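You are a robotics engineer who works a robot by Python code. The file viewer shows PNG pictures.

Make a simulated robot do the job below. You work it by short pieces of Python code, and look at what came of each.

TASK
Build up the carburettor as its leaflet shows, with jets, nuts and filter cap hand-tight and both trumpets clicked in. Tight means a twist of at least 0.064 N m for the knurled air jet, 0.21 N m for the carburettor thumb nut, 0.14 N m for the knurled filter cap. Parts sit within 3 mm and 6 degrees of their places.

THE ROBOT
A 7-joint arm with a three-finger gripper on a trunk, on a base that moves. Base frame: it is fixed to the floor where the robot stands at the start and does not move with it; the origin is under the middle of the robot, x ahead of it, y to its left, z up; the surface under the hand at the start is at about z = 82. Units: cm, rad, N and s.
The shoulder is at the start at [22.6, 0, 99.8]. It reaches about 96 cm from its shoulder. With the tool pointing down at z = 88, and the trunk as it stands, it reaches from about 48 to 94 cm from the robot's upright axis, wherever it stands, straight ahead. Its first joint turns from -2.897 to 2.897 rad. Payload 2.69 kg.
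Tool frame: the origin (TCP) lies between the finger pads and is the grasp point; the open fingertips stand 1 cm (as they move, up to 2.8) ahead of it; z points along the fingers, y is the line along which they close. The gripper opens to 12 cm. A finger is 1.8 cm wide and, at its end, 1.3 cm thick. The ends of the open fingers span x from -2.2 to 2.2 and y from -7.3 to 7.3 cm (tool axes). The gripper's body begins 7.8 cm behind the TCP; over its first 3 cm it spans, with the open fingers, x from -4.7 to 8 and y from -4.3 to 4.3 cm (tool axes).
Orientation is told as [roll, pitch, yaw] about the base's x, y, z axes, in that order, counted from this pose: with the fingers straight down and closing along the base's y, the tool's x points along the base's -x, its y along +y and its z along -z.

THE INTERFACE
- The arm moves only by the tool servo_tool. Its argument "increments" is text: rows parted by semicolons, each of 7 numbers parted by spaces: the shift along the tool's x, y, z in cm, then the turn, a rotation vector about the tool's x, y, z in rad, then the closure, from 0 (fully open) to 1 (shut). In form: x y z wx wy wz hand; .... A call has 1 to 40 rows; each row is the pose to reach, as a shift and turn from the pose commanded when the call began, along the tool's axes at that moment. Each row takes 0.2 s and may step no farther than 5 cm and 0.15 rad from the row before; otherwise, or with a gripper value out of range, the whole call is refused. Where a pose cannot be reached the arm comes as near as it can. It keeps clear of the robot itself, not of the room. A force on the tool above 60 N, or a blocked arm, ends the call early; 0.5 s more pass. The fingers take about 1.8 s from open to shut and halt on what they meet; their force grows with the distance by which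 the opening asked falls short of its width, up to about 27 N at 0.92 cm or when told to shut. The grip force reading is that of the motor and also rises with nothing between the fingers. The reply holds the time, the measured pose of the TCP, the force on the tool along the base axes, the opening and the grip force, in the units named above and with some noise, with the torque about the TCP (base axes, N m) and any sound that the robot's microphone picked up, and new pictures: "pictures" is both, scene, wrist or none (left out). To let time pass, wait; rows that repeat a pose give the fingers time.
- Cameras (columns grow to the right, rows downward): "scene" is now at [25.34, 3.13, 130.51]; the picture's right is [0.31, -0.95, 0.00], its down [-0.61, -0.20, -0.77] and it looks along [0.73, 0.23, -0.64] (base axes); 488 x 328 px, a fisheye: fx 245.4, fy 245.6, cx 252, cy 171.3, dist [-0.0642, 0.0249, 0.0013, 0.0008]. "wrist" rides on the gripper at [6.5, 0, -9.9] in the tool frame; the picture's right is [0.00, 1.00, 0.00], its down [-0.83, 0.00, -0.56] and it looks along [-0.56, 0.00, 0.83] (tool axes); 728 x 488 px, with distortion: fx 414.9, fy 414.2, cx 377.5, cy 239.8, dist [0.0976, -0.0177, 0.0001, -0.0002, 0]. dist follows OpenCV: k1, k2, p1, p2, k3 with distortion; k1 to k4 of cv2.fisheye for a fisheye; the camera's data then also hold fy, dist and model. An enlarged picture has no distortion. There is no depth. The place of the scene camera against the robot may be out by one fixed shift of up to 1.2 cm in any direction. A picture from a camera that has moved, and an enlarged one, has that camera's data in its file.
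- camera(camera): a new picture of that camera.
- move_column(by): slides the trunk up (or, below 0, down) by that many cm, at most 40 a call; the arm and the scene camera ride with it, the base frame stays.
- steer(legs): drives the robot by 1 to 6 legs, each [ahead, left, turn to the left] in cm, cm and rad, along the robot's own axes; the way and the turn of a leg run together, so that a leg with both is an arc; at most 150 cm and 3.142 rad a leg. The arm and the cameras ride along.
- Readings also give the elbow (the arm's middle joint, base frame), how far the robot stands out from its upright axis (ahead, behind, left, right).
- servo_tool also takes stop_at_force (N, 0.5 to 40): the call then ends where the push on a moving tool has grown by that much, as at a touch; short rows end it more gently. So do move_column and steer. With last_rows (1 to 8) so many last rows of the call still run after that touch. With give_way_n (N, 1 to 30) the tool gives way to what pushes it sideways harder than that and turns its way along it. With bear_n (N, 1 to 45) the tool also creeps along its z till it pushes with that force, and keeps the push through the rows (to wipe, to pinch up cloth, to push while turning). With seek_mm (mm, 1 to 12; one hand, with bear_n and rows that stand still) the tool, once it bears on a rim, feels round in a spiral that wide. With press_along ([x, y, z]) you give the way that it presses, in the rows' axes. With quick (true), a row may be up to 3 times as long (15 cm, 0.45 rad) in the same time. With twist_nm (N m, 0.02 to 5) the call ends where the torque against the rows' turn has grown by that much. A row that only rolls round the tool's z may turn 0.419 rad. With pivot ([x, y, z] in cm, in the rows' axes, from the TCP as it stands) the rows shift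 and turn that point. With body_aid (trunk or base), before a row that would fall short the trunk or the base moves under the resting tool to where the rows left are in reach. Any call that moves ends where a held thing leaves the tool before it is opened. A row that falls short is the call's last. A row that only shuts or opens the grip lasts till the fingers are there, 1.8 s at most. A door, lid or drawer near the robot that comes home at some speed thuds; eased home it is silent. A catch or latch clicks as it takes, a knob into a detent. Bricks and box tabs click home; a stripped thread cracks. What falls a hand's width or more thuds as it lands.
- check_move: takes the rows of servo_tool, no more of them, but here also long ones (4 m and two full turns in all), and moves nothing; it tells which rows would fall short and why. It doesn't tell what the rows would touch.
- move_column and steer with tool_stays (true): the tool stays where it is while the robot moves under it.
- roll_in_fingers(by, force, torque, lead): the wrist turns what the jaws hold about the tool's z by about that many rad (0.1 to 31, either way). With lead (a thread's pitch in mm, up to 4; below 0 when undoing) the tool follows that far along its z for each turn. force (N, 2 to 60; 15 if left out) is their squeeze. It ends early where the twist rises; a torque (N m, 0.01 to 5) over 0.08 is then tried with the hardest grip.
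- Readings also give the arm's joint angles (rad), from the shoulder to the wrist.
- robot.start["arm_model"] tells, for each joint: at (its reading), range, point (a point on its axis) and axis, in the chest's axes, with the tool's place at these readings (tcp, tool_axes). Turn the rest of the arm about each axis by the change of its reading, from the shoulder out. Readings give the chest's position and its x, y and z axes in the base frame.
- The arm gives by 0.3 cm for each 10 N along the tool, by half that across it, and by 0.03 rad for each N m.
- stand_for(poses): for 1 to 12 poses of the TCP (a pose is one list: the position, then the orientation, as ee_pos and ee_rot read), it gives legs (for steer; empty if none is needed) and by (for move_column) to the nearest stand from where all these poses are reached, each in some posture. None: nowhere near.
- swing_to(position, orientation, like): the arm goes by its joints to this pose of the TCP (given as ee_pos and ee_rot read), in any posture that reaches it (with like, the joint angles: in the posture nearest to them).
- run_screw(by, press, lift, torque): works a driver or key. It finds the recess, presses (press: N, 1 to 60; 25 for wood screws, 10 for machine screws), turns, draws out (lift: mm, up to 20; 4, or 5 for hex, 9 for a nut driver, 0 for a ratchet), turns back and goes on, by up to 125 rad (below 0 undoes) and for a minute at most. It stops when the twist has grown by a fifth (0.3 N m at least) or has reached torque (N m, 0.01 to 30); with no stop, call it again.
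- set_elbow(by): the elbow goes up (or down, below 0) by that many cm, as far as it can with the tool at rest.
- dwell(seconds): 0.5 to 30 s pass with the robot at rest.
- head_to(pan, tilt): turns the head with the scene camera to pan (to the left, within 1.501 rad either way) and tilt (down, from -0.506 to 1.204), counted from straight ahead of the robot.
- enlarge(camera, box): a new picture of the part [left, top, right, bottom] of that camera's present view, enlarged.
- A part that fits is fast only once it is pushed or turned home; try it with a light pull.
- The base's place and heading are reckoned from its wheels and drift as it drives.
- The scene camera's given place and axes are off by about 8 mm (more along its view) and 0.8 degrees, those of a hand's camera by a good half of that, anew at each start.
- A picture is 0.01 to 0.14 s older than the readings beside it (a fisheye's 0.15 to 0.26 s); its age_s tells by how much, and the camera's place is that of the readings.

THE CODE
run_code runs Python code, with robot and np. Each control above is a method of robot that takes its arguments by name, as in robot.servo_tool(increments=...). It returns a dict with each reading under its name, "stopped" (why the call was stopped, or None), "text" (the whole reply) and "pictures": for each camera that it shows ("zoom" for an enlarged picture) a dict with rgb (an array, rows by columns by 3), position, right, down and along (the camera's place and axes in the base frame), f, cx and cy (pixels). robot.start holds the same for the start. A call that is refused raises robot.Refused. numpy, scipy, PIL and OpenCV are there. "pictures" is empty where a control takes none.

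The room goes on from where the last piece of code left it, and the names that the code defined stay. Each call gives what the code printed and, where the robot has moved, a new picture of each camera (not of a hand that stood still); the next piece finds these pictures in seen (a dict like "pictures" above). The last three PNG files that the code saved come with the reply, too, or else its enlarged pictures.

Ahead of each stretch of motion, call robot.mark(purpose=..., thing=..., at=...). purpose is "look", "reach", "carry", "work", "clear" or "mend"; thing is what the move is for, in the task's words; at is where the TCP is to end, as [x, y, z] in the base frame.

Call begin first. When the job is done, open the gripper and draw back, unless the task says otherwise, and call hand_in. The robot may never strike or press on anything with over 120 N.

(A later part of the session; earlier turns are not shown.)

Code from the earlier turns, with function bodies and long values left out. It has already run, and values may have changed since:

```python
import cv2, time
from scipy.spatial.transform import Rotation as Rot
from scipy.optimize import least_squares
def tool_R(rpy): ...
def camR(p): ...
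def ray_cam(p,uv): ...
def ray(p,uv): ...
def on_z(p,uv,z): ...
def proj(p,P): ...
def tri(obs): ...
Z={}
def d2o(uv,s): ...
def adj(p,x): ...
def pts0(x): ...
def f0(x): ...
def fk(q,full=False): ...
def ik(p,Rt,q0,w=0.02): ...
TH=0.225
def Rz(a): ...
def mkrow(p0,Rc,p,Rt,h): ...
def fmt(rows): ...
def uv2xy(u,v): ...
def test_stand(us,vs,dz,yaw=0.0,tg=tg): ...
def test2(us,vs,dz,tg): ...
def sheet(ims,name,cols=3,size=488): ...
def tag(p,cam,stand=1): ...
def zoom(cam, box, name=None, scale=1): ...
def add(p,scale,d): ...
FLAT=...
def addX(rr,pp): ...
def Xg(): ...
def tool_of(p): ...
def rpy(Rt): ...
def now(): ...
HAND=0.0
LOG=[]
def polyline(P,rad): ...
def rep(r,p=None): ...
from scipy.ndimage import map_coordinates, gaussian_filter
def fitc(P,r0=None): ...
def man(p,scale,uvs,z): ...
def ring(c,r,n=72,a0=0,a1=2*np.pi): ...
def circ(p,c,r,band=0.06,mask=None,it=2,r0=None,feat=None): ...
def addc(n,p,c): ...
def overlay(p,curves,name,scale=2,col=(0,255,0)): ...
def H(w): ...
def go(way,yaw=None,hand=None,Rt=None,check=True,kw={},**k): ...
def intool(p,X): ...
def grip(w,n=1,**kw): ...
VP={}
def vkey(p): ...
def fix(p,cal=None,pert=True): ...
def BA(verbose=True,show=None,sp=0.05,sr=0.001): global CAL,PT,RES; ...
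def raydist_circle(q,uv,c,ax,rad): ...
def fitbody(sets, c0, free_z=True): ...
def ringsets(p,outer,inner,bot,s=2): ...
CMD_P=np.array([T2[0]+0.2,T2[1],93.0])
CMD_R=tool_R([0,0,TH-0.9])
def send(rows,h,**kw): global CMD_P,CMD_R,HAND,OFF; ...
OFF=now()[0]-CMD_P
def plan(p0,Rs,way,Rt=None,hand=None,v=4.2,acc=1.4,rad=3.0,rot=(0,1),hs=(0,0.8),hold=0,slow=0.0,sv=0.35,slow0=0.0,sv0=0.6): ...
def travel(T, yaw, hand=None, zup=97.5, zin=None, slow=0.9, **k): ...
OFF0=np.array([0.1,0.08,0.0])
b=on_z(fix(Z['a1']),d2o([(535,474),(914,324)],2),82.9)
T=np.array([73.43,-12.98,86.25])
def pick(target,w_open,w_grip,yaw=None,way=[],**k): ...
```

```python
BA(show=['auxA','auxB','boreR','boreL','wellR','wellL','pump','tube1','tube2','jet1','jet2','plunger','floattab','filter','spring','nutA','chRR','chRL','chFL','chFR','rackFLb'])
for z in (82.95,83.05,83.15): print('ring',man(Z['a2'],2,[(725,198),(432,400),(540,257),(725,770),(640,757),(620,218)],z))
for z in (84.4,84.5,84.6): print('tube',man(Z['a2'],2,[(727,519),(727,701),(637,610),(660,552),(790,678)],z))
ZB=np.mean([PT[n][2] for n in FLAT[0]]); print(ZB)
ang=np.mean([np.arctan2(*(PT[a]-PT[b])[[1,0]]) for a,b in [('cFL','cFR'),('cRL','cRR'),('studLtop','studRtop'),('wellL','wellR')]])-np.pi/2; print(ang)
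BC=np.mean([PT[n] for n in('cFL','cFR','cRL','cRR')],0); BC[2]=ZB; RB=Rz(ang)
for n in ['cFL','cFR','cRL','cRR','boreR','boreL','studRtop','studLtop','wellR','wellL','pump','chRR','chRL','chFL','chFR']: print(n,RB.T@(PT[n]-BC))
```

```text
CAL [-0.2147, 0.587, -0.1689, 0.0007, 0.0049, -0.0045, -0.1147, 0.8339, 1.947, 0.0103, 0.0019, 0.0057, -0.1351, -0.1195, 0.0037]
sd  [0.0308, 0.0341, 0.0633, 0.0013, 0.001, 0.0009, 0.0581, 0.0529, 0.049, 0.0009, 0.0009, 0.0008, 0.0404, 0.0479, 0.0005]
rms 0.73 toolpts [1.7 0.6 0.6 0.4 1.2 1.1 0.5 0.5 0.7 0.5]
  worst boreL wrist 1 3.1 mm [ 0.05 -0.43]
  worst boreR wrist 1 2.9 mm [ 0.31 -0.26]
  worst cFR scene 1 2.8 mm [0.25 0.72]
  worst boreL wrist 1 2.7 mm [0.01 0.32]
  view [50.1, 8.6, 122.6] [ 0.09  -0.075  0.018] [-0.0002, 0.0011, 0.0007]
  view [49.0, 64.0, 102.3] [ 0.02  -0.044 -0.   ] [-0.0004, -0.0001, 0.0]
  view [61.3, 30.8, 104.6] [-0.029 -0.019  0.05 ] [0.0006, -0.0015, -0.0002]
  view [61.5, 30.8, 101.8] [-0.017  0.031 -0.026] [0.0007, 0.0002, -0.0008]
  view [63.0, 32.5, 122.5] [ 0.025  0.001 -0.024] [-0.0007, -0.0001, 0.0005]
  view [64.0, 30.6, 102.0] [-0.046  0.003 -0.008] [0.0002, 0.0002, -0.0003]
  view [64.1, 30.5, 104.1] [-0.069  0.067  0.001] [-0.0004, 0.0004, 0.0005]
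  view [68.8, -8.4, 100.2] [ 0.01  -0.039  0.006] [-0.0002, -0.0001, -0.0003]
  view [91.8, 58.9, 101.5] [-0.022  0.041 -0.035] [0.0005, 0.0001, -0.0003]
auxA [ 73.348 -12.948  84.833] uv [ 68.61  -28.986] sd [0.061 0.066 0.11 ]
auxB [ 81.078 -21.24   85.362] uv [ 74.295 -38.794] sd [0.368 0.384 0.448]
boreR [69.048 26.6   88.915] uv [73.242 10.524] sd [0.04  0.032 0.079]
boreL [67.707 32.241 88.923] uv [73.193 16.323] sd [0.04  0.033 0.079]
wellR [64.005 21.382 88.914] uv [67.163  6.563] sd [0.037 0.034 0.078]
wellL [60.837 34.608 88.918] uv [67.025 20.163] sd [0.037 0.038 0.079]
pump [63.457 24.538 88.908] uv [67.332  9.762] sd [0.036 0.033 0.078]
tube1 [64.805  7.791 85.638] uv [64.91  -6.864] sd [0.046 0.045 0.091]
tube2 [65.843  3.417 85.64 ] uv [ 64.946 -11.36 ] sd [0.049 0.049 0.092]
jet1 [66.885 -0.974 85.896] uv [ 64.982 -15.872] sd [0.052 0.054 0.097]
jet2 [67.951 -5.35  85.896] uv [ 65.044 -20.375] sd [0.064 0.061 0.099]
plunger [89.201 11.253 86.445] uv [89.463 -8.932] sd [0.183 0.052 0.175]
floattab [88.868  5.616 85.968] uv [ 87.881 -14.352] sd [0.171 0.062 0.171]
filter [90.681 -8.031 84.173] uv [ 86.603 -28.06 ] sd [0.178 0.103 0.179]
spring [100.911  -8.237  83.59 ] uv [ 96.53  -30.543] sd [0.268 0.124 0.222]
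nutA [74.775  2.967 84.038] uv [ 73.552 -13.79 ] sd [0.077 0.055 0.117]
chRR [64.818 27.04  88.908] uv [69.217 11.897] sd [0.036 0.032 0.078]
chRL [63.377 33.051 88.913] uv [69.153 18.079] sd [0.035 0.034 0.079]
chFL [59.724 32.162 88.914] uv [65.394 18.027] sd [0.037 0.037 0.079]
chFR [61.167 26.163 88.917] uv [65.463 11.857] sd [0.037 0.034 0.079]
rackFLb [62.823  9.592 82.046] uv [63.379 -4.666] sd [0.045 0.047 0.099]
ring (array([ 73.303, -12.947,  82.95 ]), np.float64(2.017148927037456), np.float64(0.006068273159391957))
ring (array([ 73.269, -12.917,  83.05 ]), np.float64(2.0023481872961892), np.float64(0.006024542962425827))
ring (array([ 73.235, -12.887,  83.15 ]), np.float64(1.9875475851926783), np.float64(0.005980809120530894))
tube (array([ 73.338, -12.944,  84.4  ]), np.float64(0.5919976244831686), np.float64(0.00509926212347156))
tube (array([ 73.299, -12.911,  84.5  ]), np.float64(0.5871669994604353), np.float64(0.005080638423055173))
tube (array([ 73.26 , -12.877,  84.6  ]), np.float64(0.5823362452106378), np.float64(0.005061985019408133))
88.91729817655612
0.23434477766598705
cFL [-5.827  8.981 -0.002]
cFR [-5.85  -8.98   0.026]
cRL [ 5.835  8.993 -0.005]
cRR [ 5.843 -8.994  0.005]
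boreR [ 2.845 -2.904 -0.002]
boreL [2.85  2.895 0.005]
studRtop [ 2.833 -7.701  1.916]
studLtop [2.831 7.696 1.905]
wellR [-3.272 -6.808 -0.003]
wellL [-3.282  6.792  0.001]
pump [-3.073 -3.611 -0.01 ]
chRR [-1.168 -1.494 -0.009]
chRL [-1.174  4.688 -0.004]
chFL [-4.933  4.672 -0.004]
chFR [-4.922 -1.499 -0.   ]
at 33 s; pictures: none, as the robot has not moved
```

```python
BM=dict(boreR=(2.85,-2.9),boreL=(2.85,2.9),studR=(2.85,-7.7),studL=(2.85,7.7),wellR=(-3.27,-6.8),wellL=(-3.27,6.8),pump=(-3.07,-3.6),float=(-3.05,1.59))
def B(n,z=0.0): return BC+RB@np.r_[BM[n] if isinstance(n,str) else n,z]
def e_circ(c,r,z,step=0.12):
    a=np.linspace(0,2*np.pi,max(int(2*np.pi*r/step),24),endpoint=False); n=np.c_[np.cos(a),np.sin(a),0*a]
    return np.r_[c,z]+r*n,n
def e_line(a,b,z,step=0.2):
    a=np.array(a,float);b=np.array(b,float); L=np.linalg.norm(b-a); t=np.linspace(0.15/L,1-0.15/L,int(L/step)); d=(b-a)/L
    return np.c_[a+t[:,None]*(b-a),np.full(len(t),z)],np.tile([d[1],-d[0],0],(len(t),1))
def e_rect(b0,b1,a0,a1,z): return [e_line((b0,a0),(b1,a0),z),e_line((b1,a0),(b1,a1),z),e_line((b1,a1),(b0,a1),z),e_line((b0,a1),(b0,a0),z)]
def body_edges(skip=()):
    E={}
    for n,r_ in [('boreR',2.05),('boreL',2.05),('wellR',0.455),('wellL',0.455),('pump',0.895)]:
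        E[n]=[e_circ(BM[n],r_+0.1,0),e_circ(BM[n],r_,-0.1)]
    E['ch']=e_rect(-4.93,-1.17,-1.5,4.68,0)+e_rect(-4.83,-1.27,-1.4,4.58,-0.1)
    E['out']=e_rect(-5.85,5.85,-9,9,0)
    return {k:(np.concatenate([a for a,b in v])@RB.T+BC,np.concatenate([b for a,b in v])@RB.T) for k,v in E.items() if k not in skip}
def freemask(rgb):
    f=gaussian_filter(rgb.astype(float),(1,1,0)); R_,G_,B_=f[...,0],f[...,1],f[...,2]
    bad=((G_>R_*1.06)&(G_>B_*1.03))|((B_>G_*1.12)&(R_>G_*1.03))
    return ~(cv2.dilate(cv2.morphologyEx(bad.astype(np.uint8),cv2.MORPH_OPEN,np.ones((5,5),np.uint8)),np.ones((11,11),np.uint8))>0)
def locate(p,E,name=None,rngxy=0.25,store=True,verbose=True,mask=None,band=0.04):
    q=fix(p,pert=False); o=q['position']; Rq=camR(q)
    P=np.concatenate([v[0] for v in E.values()]); Nn=np.concatenate([v[1] for v in E.values()]); lab=np.concatenate([[k]*len(v[0]) for k,v in E.items()])
    img=np.sqrt(p['rgb'].astype(float)); Hh,W=img.shape[:2]
    Gx=np.stack([gaussian_filter(img[...,k],0.7,order=(0,1)) for k in range(3)]); Gy=np.stack([gaussian_filter(img[...,k],0.7,order=(1,0)) for k in range(3)])
    fm=freemask(p['rgb']) if mask is None else mask
    c=(P-o)@Rq; ok=(c[:,2]>3)&(np.abs(c[:,0]/c[:,2])<1.0)&(np.abs(c[:,1]/c[:,2])<0.7); P,Nn,lab=P[ok],Nn[ok],lab[ok]
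    uv=proj(q,P); ok=(uv[:,0]>8)&(uv[:,0]<W-9)&(uv[:,1]>8)&(uv[:,1]<(Hh-9 if 'dist' not in p else 420)); P,Nn,lab,uv=P[ok],Nn[ok],lab[ok],uv[ok]
    ok=fm[uv[:,1].astype(int),uv[:,0].astype(int)]; P,Nn,lab,uv=P[ok],Nn[ok],lab[ok],uv[ok]
    tg_=proj(q,P+0.01*np.c_[-Nn[:,1],Nn[:,0],Nn[:,2]])-uv; n2=np.c_[tg_[:,1],-tg_[:,0]]; n2/=np.linalg.norm(n2,axis=1,keepdims=True)
    def gr(uv,n2):
        cc=[uv[...,1],uv[...,0]]
        return np.sqrt(sum((map_coordinates(Gx[k],cc,order=1)*n2[...,0]+map_coordinates(Gy[k],cc,order=1)*n2[...,1])**2 for k in range(3)))
    Jm=np.stack([(proj(q,P+0.05*e)-uv)/0.05 for e in np.eye(3)],-1)
    best=(-1,None)
    for dz in (-0.1,0,0.1):
        for dx in np.arange(-rngxy,rngxy+.01,0.025):
            for dy in np.arange(-rngxy,rngxy+.01,0.025):
                s=np.minimum(gr(uv+Jm@[dx,dy,dz],n2),0.8).sum()
                if s>best[0]: best=(s,np.array([dx,dy,dz]))
    x=np.r_[-best[1],0,0,0]
    def qx(x):
        q2=dict(q); q2['position']=o+x[:3]; q2['right'],q2['down'],q2['along']=(Rot.from_rotvec(x[3:]).as_matrix()@Rq).T; return q2
    for it in range(3):
        u0=proj(qx(x),P); sc=np.abs(np.einsum('ni,nij,nj->n',n2,Jm,Nn)); t=np.linspace(-1,1,17)[None]*np.maximum(band*sc,1.0)[:,None]
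        g=gr(u0[:,None]+t[...,None]*n2[:,None],n2[:,None]); k=g.argmax(1); gm=g.max(1); good=(k>0)&(k<16)&(gm>0.25)
        w=np.maximum(g-0.75*gm[:,None],0); tt=(w*t).sum(1)/w.sum(1); tgt=u0+tt[:,None]*n2
        fr=lambda x: np.r_[(((proj(qx(x),P[good])-tgt[good])*n2[good]).sum(1))/0.7,x[:3]/0.1,x[3:]/0.0012]
        x=least_squares(fr,x,loss='soft_l1',f_scale=0.6,x_scale=[.1,.1,.1,.002,.002,.002]).x
    res=fr(x)[:-6]*0.7
    if store: VP[vkey(p)]=x
    if verbose: print('locate',x[:3],x[3:].round(4).tolist(),'n',{k:int((lab[good]==k).sum()) for k in E if (lab[good]==k).any()},'med px %.2f'%np.median(np.abs(res)))
    if name: overlay(p,[P[good]],name,2)
    return x
EB=body_edges()
for i,(r_,w) in enumerate(LOG):
    if np.linalg.norm(tool_of(w)[0][:2]-BC[:2])<8:
        print(i,w['position'],VP.get(vkey(w),np.zeros(6))[:3],r_['chest position']); locate(w,EB,store=False,name='b.png' if i==7 else None)
cA=np.array([73.275,-12.92,83.05]); heldb=intool(Z['a2'],cA-[0,0,1.1]); print('held bottom',heldb,rpy(tool_of(Z['a2'])[1]))
```

```text
2 [ 61.33  30.8  104.55] [-0.029 -0.019  0.05 ] [28.48, 15.66, 99.81]
locate [-0.036 -0.054  0.094] [0.0034, -0.002, 0.0003] n {'boreR': 138, 'boreL': 138, 'ch': 70, 'out': 95} med px 0.16
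3 [ 61.51  30.79 101.83] [-0.017  0.031 -0.026] [28.48, 15.66, 99.8]
locate [-0.029 -0.001  0.008] [0.0035, -0.0002, -0.0002] n {'boreR': 134, 'boreL': 57, 'ch': 71, 'out': 93} med px 0.16
4 [ 61.51  30.79 101.83] [-0.017  0.031 -0.026] [28.48, 15.66, 99.8]
locate [-0.036 -0.013  0.011] [0.0045, -0.0006, -0.0003] n {'boreR': 114, 'boreL': 185, 'ch': 71, 'out': 92} med px 0.16
7 [ 64.13  30.48 104.09] [-0.069  0.067  0.001] [28.56, 15.74, 99.77]
locate [-0.063  0.01   0.008] [0.0031, -0.0001, 0.0003] n {'boreR': 148, 'boreL': 101, 'wellR': 47, 'pump': 89, 'ch': 21, 'out': 103} med px 0.21
8 [ 64.02  30.57 102.86] [0. 0. 0.] [28.56, 15.73, 99.76]
locate [-0.103  0.018  0.099] [0.0059, -0.0006, 0.0003] n {'boreR': 53, 'boreL': 102, 'wellR': 50, 'pump': 87, 'ch': 28, 'out': 110} med px 0.21
9 [ 64.    30.63 102.03] [-0.046  0.003 -0.008] [28.55, 15.75, 99.77]
locate [-0.052 -0.067  0.058] [0.0053, -0.0003, 0.0008] n {'boreR': 48, 'boreL': 102, 'wellR': 51, 'pump': 88, 'ch': 32, 'out': 114} med px 0.22
10 [ 64.    30.63 102.03] [-0.046  0.003 -0.008] [28.55, 15.74, 99.77]
locate [-0.056 -0.069  0.041] [0.0054, -0.0006, 0.0012] n {'boreR': 171, 'boreL': 98, 'wellR': 50, 'pump': 87, 'ch': 32, 'out': 113} med px 0.22
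held bottom [-0.026  0.068  4.207] [-0.     0.004 -0.774]
at 33 s; pictures: b.png
```

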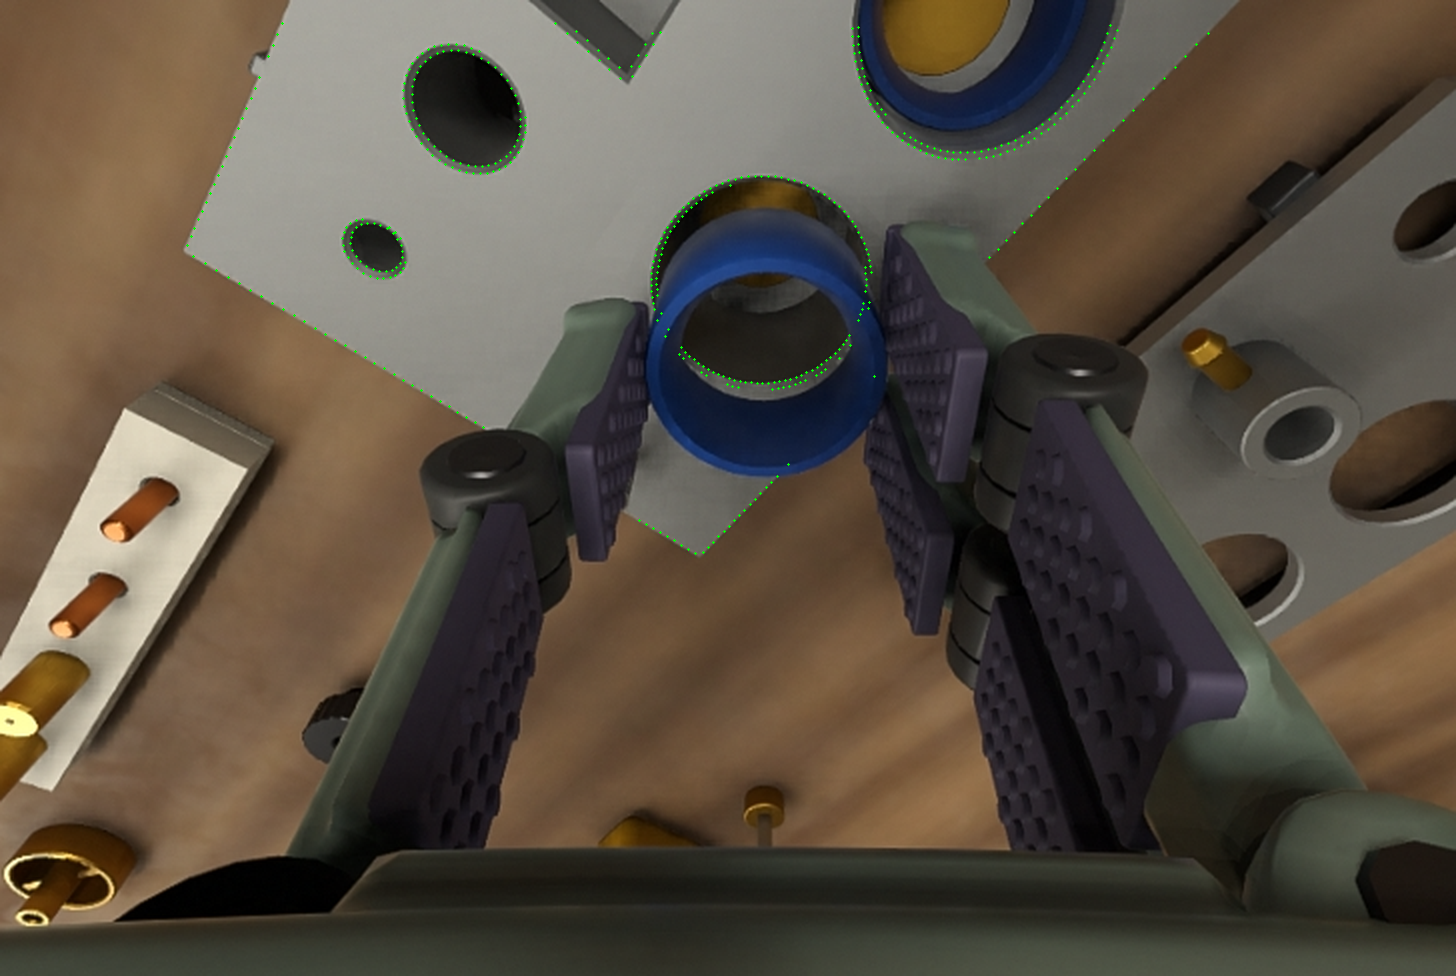

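```python
def incam(p,X):
    q=fix(p); return camR(q).T@(np.array(X)-q['position'])
def fromcam(p,Xc):
    q=fix(p); return q['position']+camR(q)@Xc
def W(): return LOG[-1][1]
HC=incam(Z['a2'],cA-[0,0,1.1])
yaw=-0.16; T=B('boreL',0.55)-tool_R([0,0,yaw])@heldb; print(T)
robot.mark(purpose='carry', thing='brass venturi', at=T.tolist())
r=travel(T,yaw,zup=97.5,zin=98,slow0=0.5)
locate(W(),EB); print('need',B('boreL')-fromcam(W(),HC))
Z['a3']=zoom('wrist',[270,80,500,260],'a.png',2)
Z['sa3']=zoom('scene',[245,205,315,275],'b.png',2)
```

```text
[67.669 32.183 93.674]
TCP [67.7   32.304 93.727] rpy [0.0013, 0.006, -0.1559] t 37.5 w 0.87 ff 12.1 F [-1.0, 0.9, -0.8] T [0.01, 0.01, 0.01] q7 -1.422 chest [28.43, 15.82, 99.79] ["joints allow a turn about the tool's z of: [4.538, -1.745]"]
   meas-cmd [0.131 0.201 0.053] [0.0022, 0.0058, 0.0041] q [1.018, 1.897, -1.169, 2.264, -1.059, 1.646, -1.422]
locate [-0.08  -0.115 -0.03 ] [0.0018, 0.0013, -0.0004] n {'boreR': 148, 'boreL': 64, 'wellR': 48, 'pump': 85, 'ch': 89, 'out': 122} med px 0.19
need [ 0.093 -0.04  -0.564]
at 38 s; pictures: scene, wrist, a.png, b.png
```

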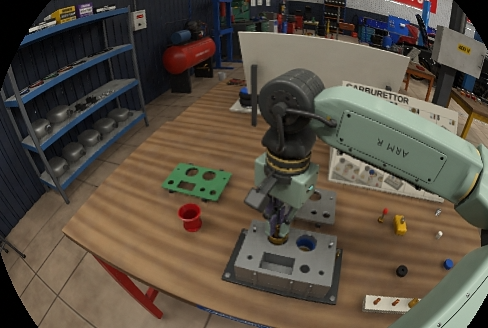

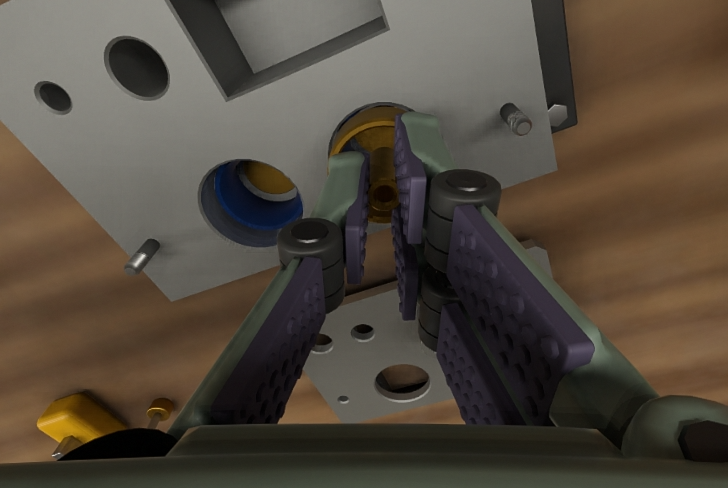

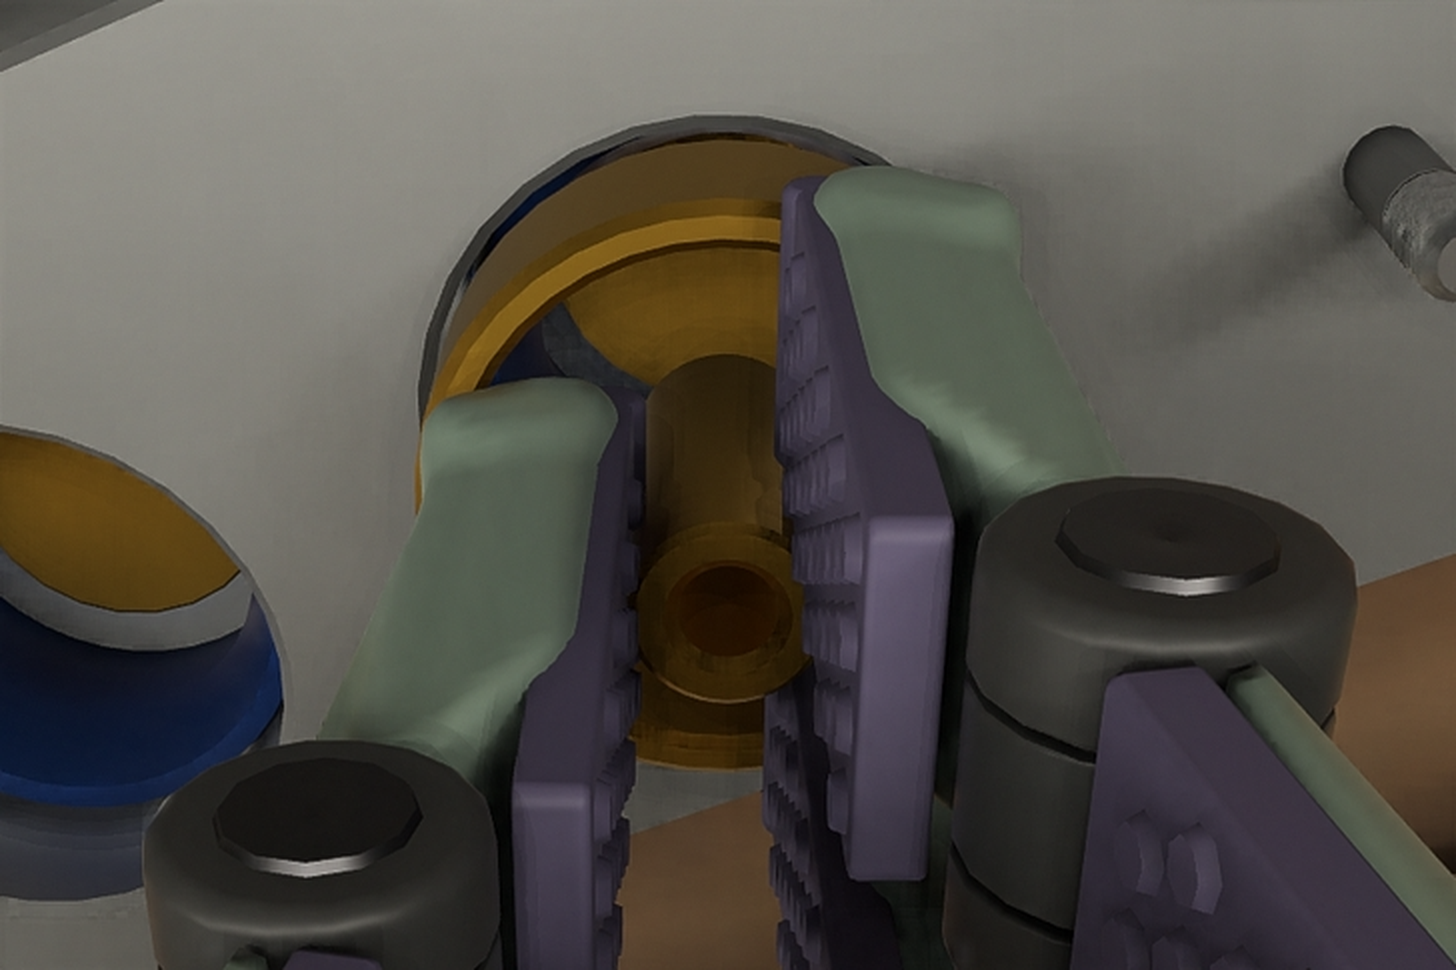

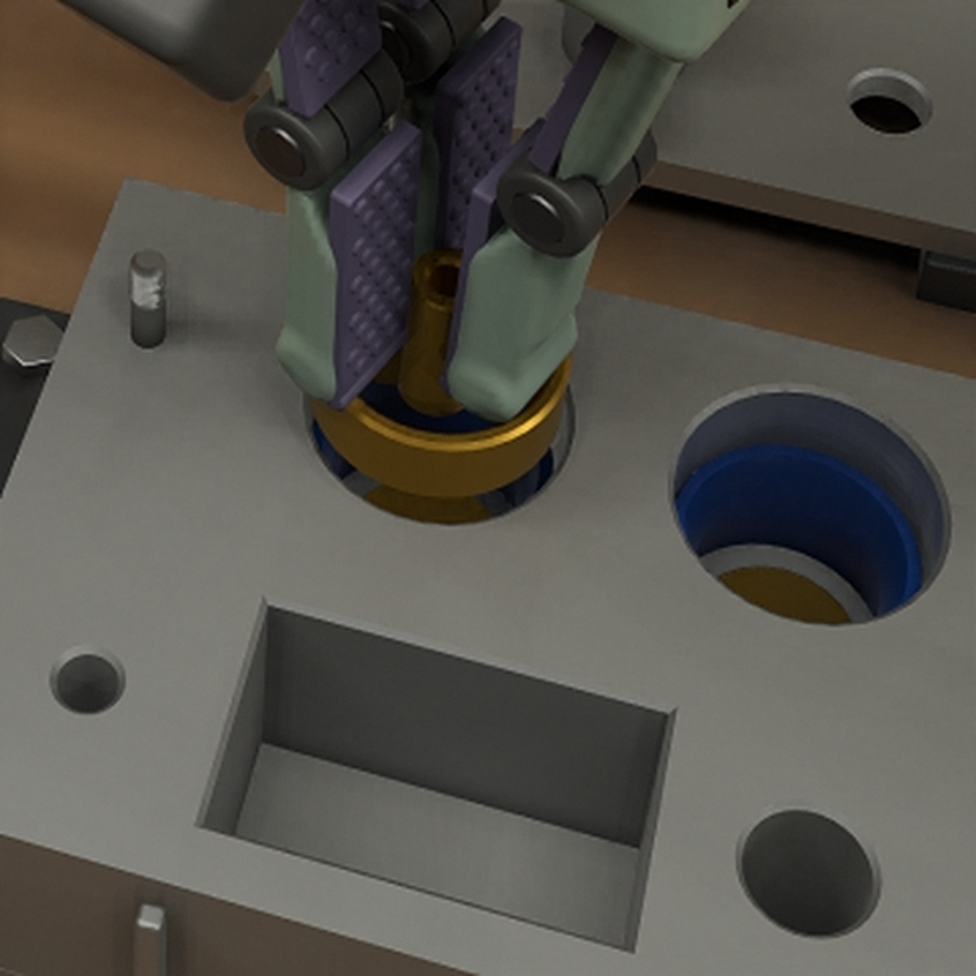

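```python
def step(d,n=2,**kw):
    # small straight move, in base axes
    d=np.array(d,float); rows=[np.r_[CMD_R.T@d*(i+1)/n,0,0,0,HAND] for i in range(n)]
    return send(rows,HAND,**kw)
def need(target,E=None,**k):
    locate(W(),EB if E is None else E,**k); d=np.array(target)-fromcam(W(),HC); print('need',d); return d
d=B('boreL')-fromcam(W(),HC)
robot.mark(purpose='carry', thing='brass venturi', at=(now()[0]+d-[0,0,1.25]).tolist())
r=step([d[0],d[1],d[2]+0.17],2)
d=need(B('boreL'))
if np.hypot(*d[:2])<0.07:
    r=go([CMD_P+[d[0]*0.6,d[1]*0.6,-0.1],CMD_P+[d[0]*0.6,d[1]*0.6,d[2]-1.15]],v=0.35,acc=0.35,rad=0.05,kw=dict(stop_at_force=7))
    d=need(B('boreL'))
Z['a4']=zoom('wrist',[270,80,500,260],'a.png',2)
```

```text
TCP [67.647 32.35  93.266] rpy [0.0012, 0.0063, -0.1565] t 38.3 w 0.87 ff 11.5 F [-0.3, 0.2, -0.4] T [-0.02, 0.03, -0.01] q7 -1.422 chest [28.42, 15.81, 99.79] ["joints allow a turn about the tool's z of: [4.538, -1.745]"]
   meas-cmd [-0.015  0.287 -0.015] [0.0022, 0.006, 0.0035] q [1.018, 1.894, -1.18, 2.269, -1.068, 1.641, -1.422]
locate [-0.006 -0.157  0.036] [0.0022, 0.0002, 0.0003] n {'boreR': 144, 'boreL': 60, 'wellR': 48, 'pump': 88, 'ch': 92, 'out': 111} med px 0.15
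need [ 0.057 -0.052 -0.174]
at 38 s; pictures: scene, wrist, a.png
```

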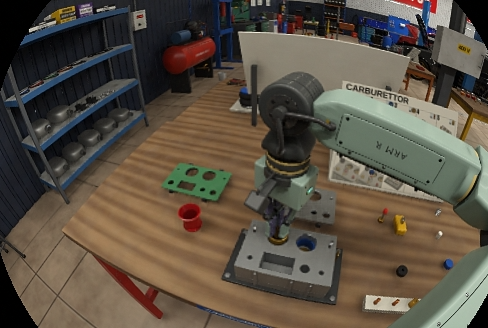

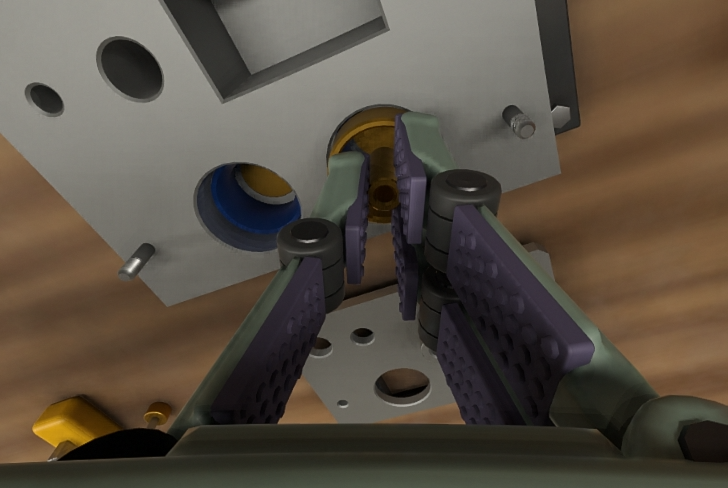

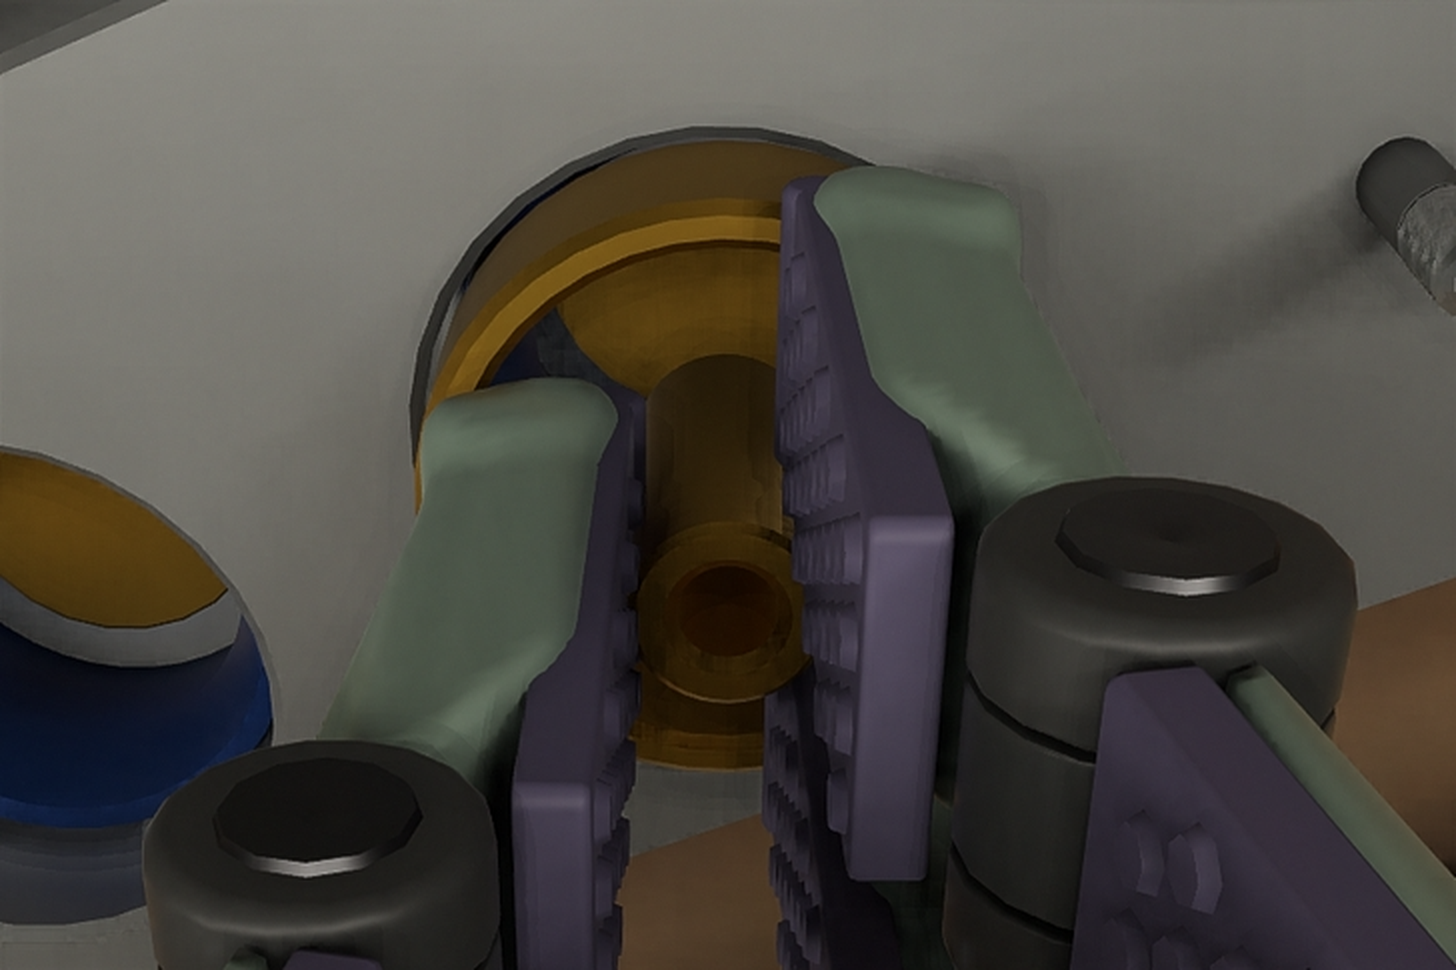

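```python
r=go([CMD_P+[d[0],d[1],-0.08],CMD_P+[d[0],d[1],d[2]-1.15]],v=0.3,acc=0.3,rad=0.03,slow0=0.15,sv0=0.12,kw=dict(stop_at_force=7))
d=need(B('boreL'))
Z['a4']=zoom('wrist',[270,80,500,260],'a.png',2)
Z['sa4']=zoom('scene',[245,205,315,275],'b.png',2)
```

```text
TCP [67.681 32.27  91.965] rpy [0.0015, 0.0049, -0.1566] t 39.8 w 0.87 ff 11.6 F [0.8, -0.2, -0.3] T [0.04, -0.04, 0.02] q7 -1.419 chest [28.43, 15.81, 99.79] ["joints allow a turn about the tool's z of: [4.538, -1.745]"]
   meas-cmd [-0.038  0.259  0.008] [0.0022, 0.0046, 0.0034] q [1.019, 1.878, -1.21, 2.288, -1.098, 1.623, -1.419]
locate [ 0.044 -0.192 -0.009] [0.0029, 0.0012, 0.0005] n {'boreR': 154, 'boreL': 52, 'wellR': 30, 'pump': 87, 'ch': 94, 'out': 107} med px 0.17
need [-0.02   0.052  1.177]
at 40 s; pictures: scene, wrist, a.png, b.png
```

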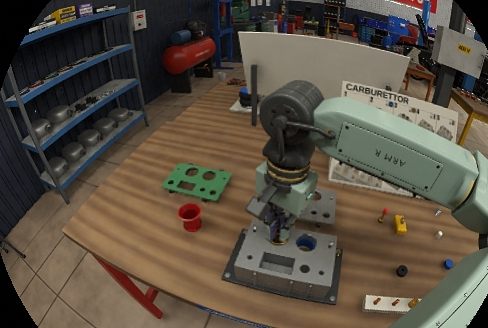

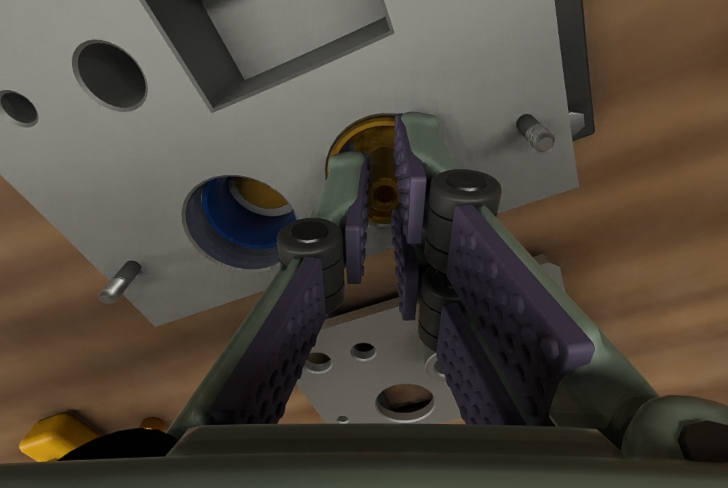

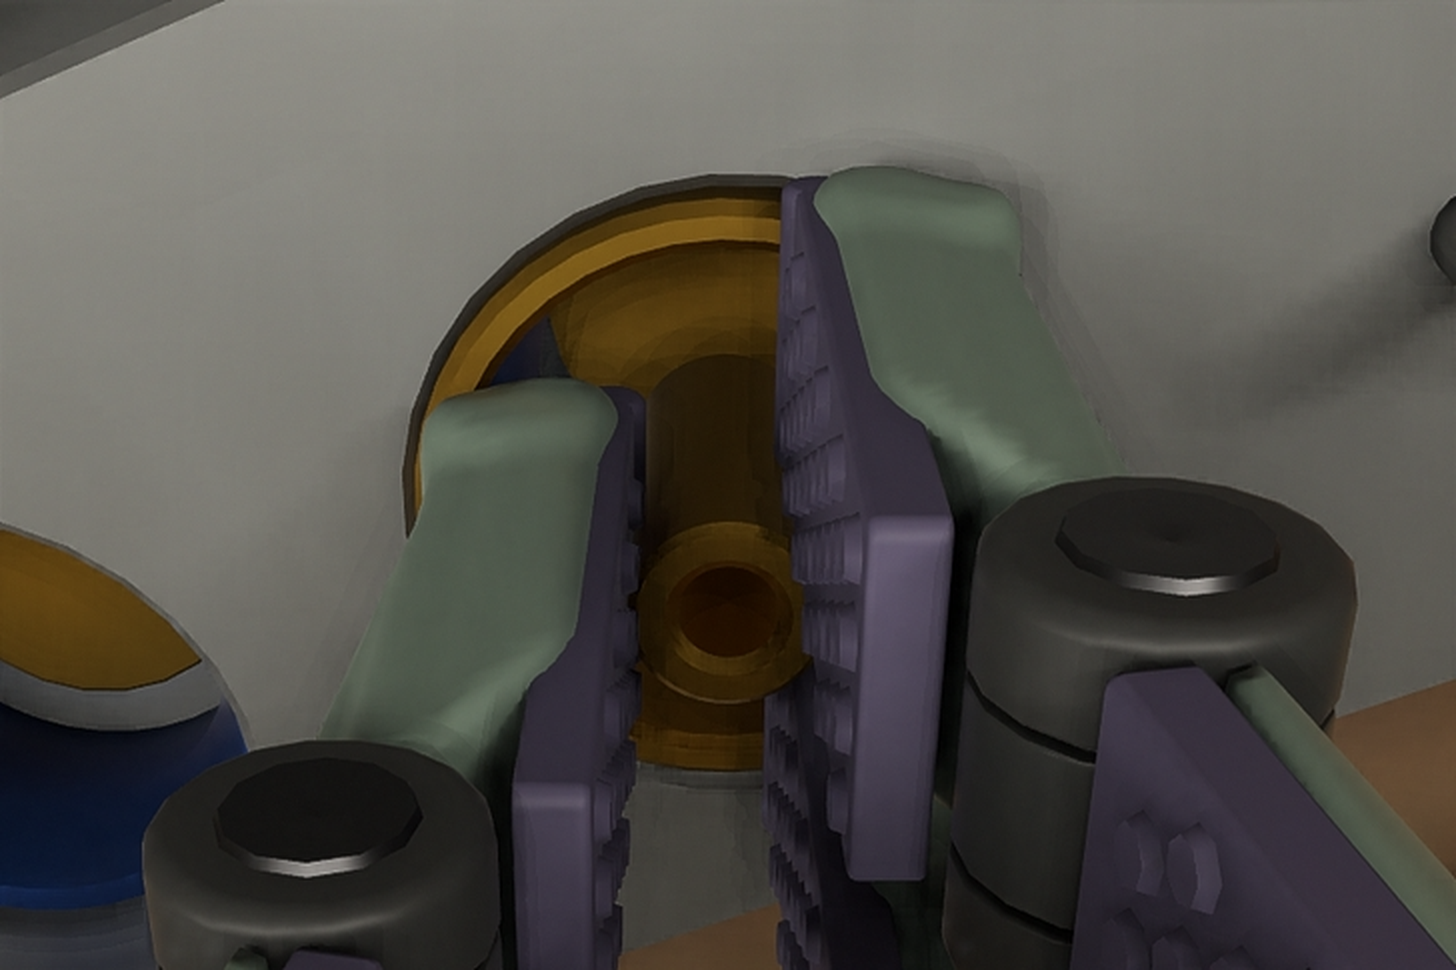

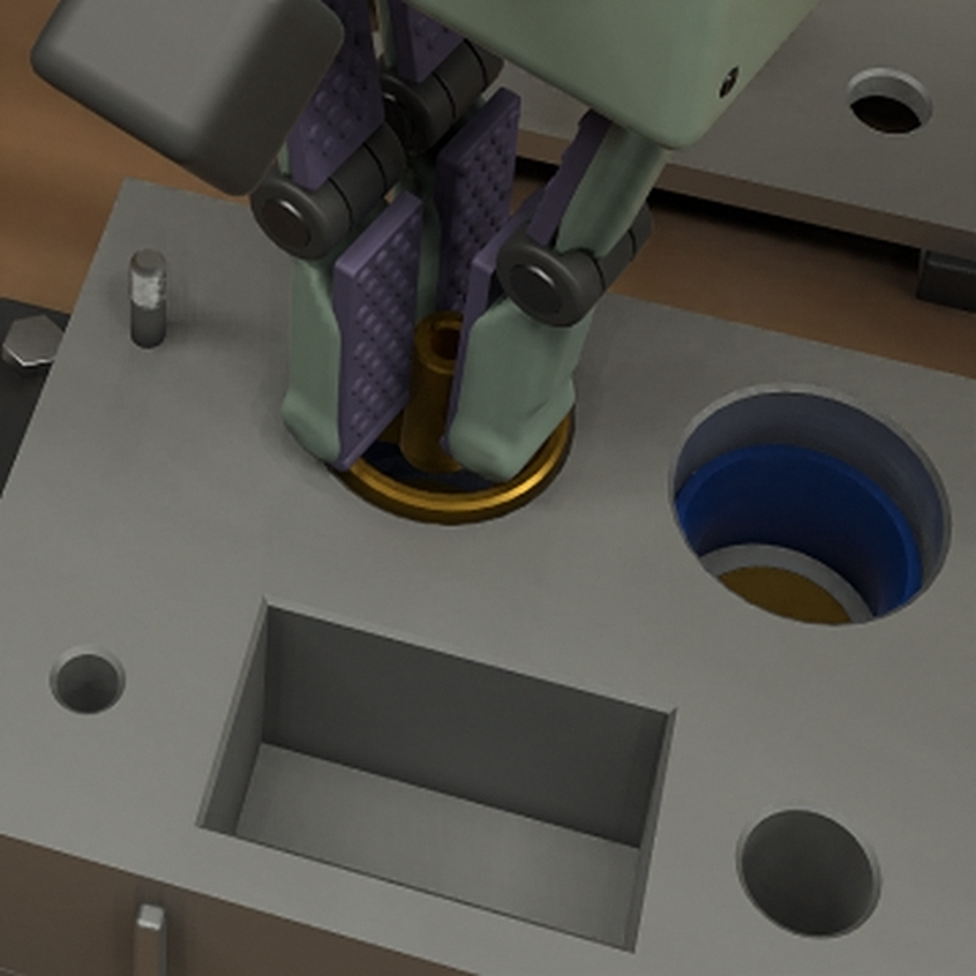

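```python
robot.mark(purpose='clear', thing='brass venturi', at=now()[0].tolist())
r=grip(2.8,2)
Z['a5']=zoom('wrist',[270,80,500,260],'a.png',2)
locate(W(),EB)
```

```text
TCP [67.681 32.271 91.965] rpy [0.0015, 0.0049, -0.1564] t 40.8 w 2.83 ff 0.0 F [-0.5, 0.5, -0.7] T [-0.01, 0.0, -0.01] q7 -1.419 chest [28.42, 15.81, 99.79] ['mean force: [-0.07, 0.09, 0.0]', "joints allow a turn about the tool's z of: [4.538, -1.745]"]
   meas-cmd [-0.038  0.26   0.008] [0.0023, 0.0046, 0.0036] q [1.019, 1.878, -1.21, 2.288, -1.098, 1.623, -1.419]
locate [ 0.037 -0.198 -0.033] [0.0036, 0.001, 0.0003] n {'boreR': 118, 'boreL': 77, 'wellR': 31, 'pump': 86, 'ch': 94, 'out': 103} med px 0.18
at 41 s; pictures: scene, wrist, a.png
```

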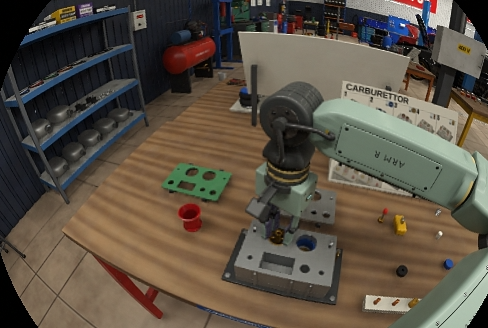

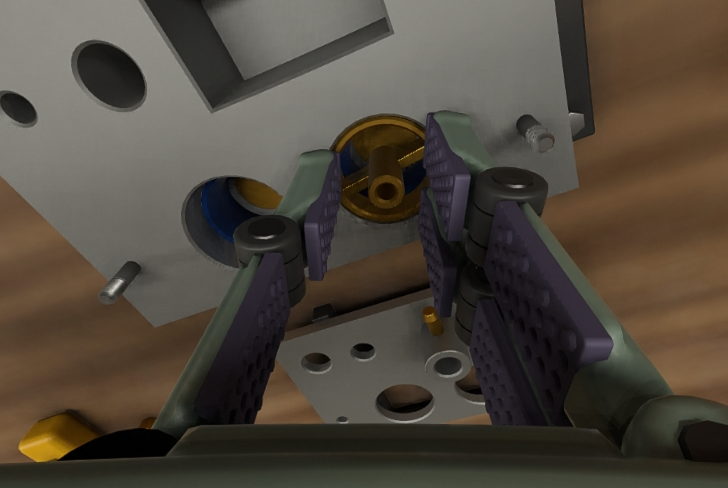

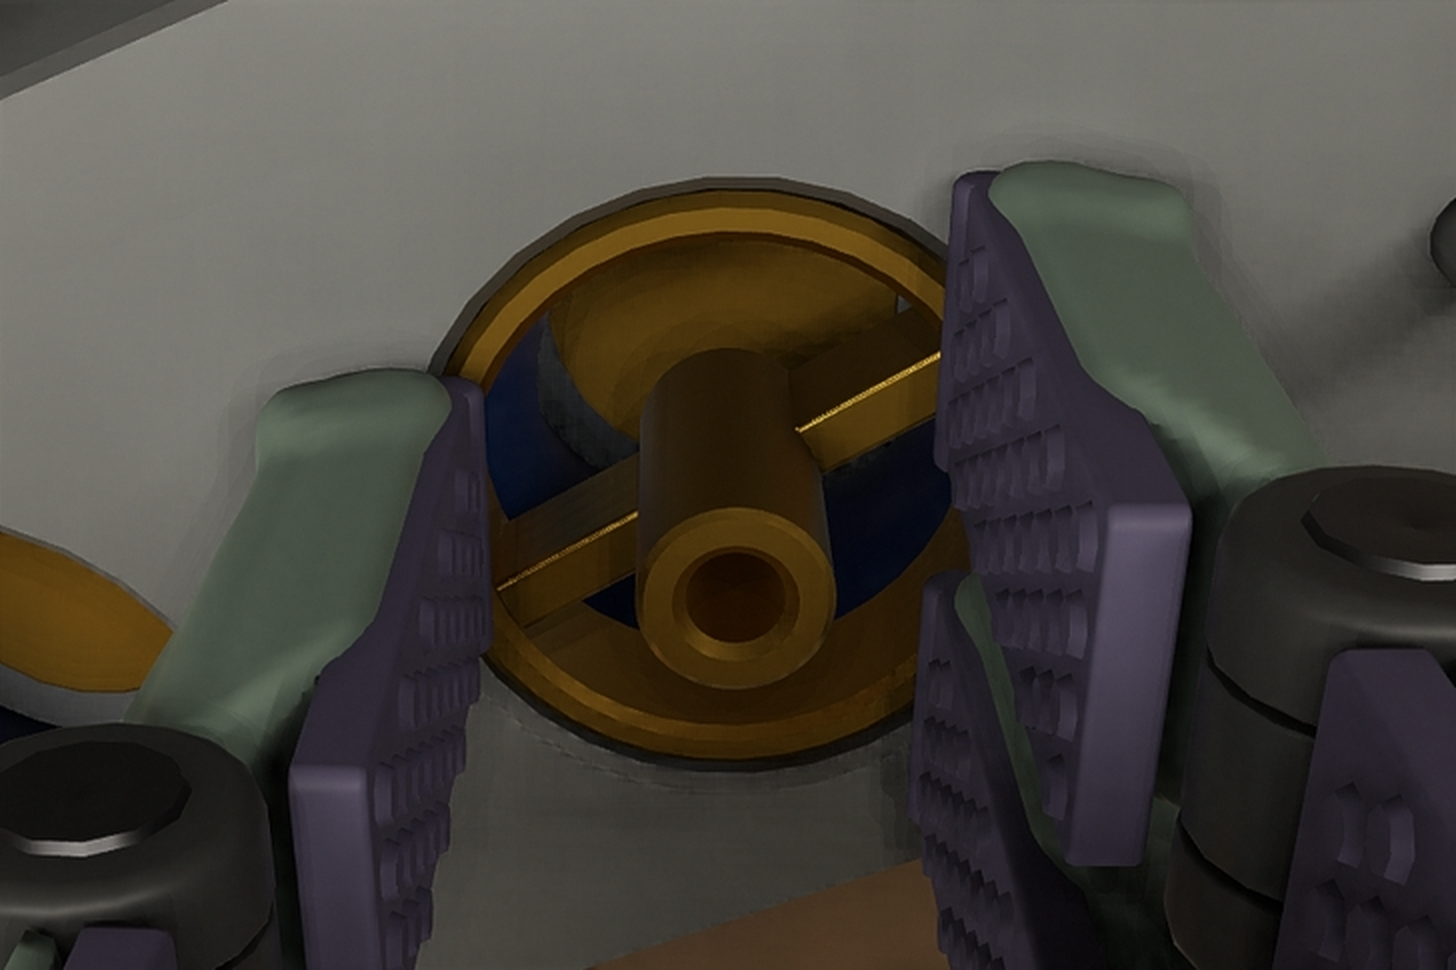

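```python
b=on_z(fix(Z['a5']),d2o([(498,590),(940,354)],2),88.5); ba=np.arctan2(*(b[1]-b[0])[[1,0]])-ang-np.pi/2; print('bar err deg',np.degrees(ba))
for z in (89.9,90.05,90.2): print('tube',man(Z['a5'],2,[(736,508),(736,689),(637,598),(835,598)],z))
for z in (88.4,88.55,88.7,88.85): print('ringtop inner',man(Z['a5'],2,[(736,231),(736,733),(520,335),(935,310),(600,700),(880,690)],z))
print('on table',man(Z['a1'],2,[(728,204),(728,622),(512,405),(946,405)],83.2))
print(B('boreL'))
b=on_z(fix(Z['a1b']),d2o([(448,263),(483,366)],1.5),82.95); bB=np.arctan2(*(b[1]-b[0])[[1,0]]); print('barB',bB,bB-TH)
print(man(Z['a1b'],1.5,[(246,415),(802,415),(524,223),(350,280),(700,280),(380,590),(670,590)],83.12))
```

```text
bar err deg 8.068465518849782
tube (array([67.865, 32.207, 89.9  ]), np.float64(0.6122485077181543), np.float64(0.00506790788971323))
tube (array([67.79 , 32.213, 90.05 ]), np.float64(0.6048787335667921), np.float64(0.0050069889721489624))
tube (array([67.714, 32.219, 90.2  ]), np.float64(0.5975089573605967), np.float64(0.004946066309174435))
ringtop inner (array([67.864, 32.243, 88.4  ]), np.float64(1.8033089814710743), np.float64(0.003962141435846611))
ringtop inner (array([67.797, 32.249, 88.55 ]), np.float64(1.7839346198147814), np.float64(0.003922854560988065))
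ringtop inner (array([67.729, 32.254, 88.7  ]), np.float64(1.7645602638939164), np.float64(0.003883521007143953))
ringtop inner (array([67.662, 32.259, 88.85 ]), np.float64(1.745185913198317), np.float64(0.0038441395678160406))
on table (array([ 73.418, -12.989,  83.2  ]), np.float64(1.7887898836238427), np.float64(0.011437903543877415))
[67.706 32.246 88.917]
barB -0.5402041887731931 -0.7652041887731931
(array([ 81.661, -21.849,  83.12 ]), np.float64(2.0024419519333407), np.float64(0.022420373282032724))
at 41 s; pictures: none, as the robot has not moved
```

```python
robot.mark(purpose='mend', thing='brass venturi', at=now()[0].tolist())
a=-ba  # yaw change in base; tool z points down
rows=[np.r_[0,0,0,0,0,0,H(0.55)]]*2+[np.r_[0,0,0,0,0,-a*f,H(0.55)] for f in (0.5,1,1)]+[np.r_[0,0,0,0,0,-a,H(2.8)]]*2
r=send(rows,H(2.8))
Z['a6']=zoom('wrist',[270,80,500,260],'a.png',2)
locate(W(),EB)
```

```text
TCP [67.723 32.077 91.847] rpy [0.0018, 0.003, -0.2987] t 43.2 w 2.74 ff 0.1 F [0.1, 0.0, 0.0] T [-0.01, 0.02, -0.03] q7 -1.286 chest [28.42, 15.81, 99.79] ['mean force: [-0.07, -0.11, -0.01]', "joints allow a turn about the tool's z of: [4.363, -1.745]"]
   meas-cmd [ 0.003  0.066 -0.109] [0.0026, 0.0023, 0.0021] q [1.03, 1.902, -1.218, 2.288, -1.087, 1.599, -1.286]
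locate [ 0.003 -0.007  0.098] [0.004, 0.0022, -0.0001] n {'boreR': 90, 'boreL': 77, 'wellR': 51, 'pump': 89, 'ch': 103, 'out': 108} med px 0.17
at 43 s; pictures: scene, wrist, a.png
```

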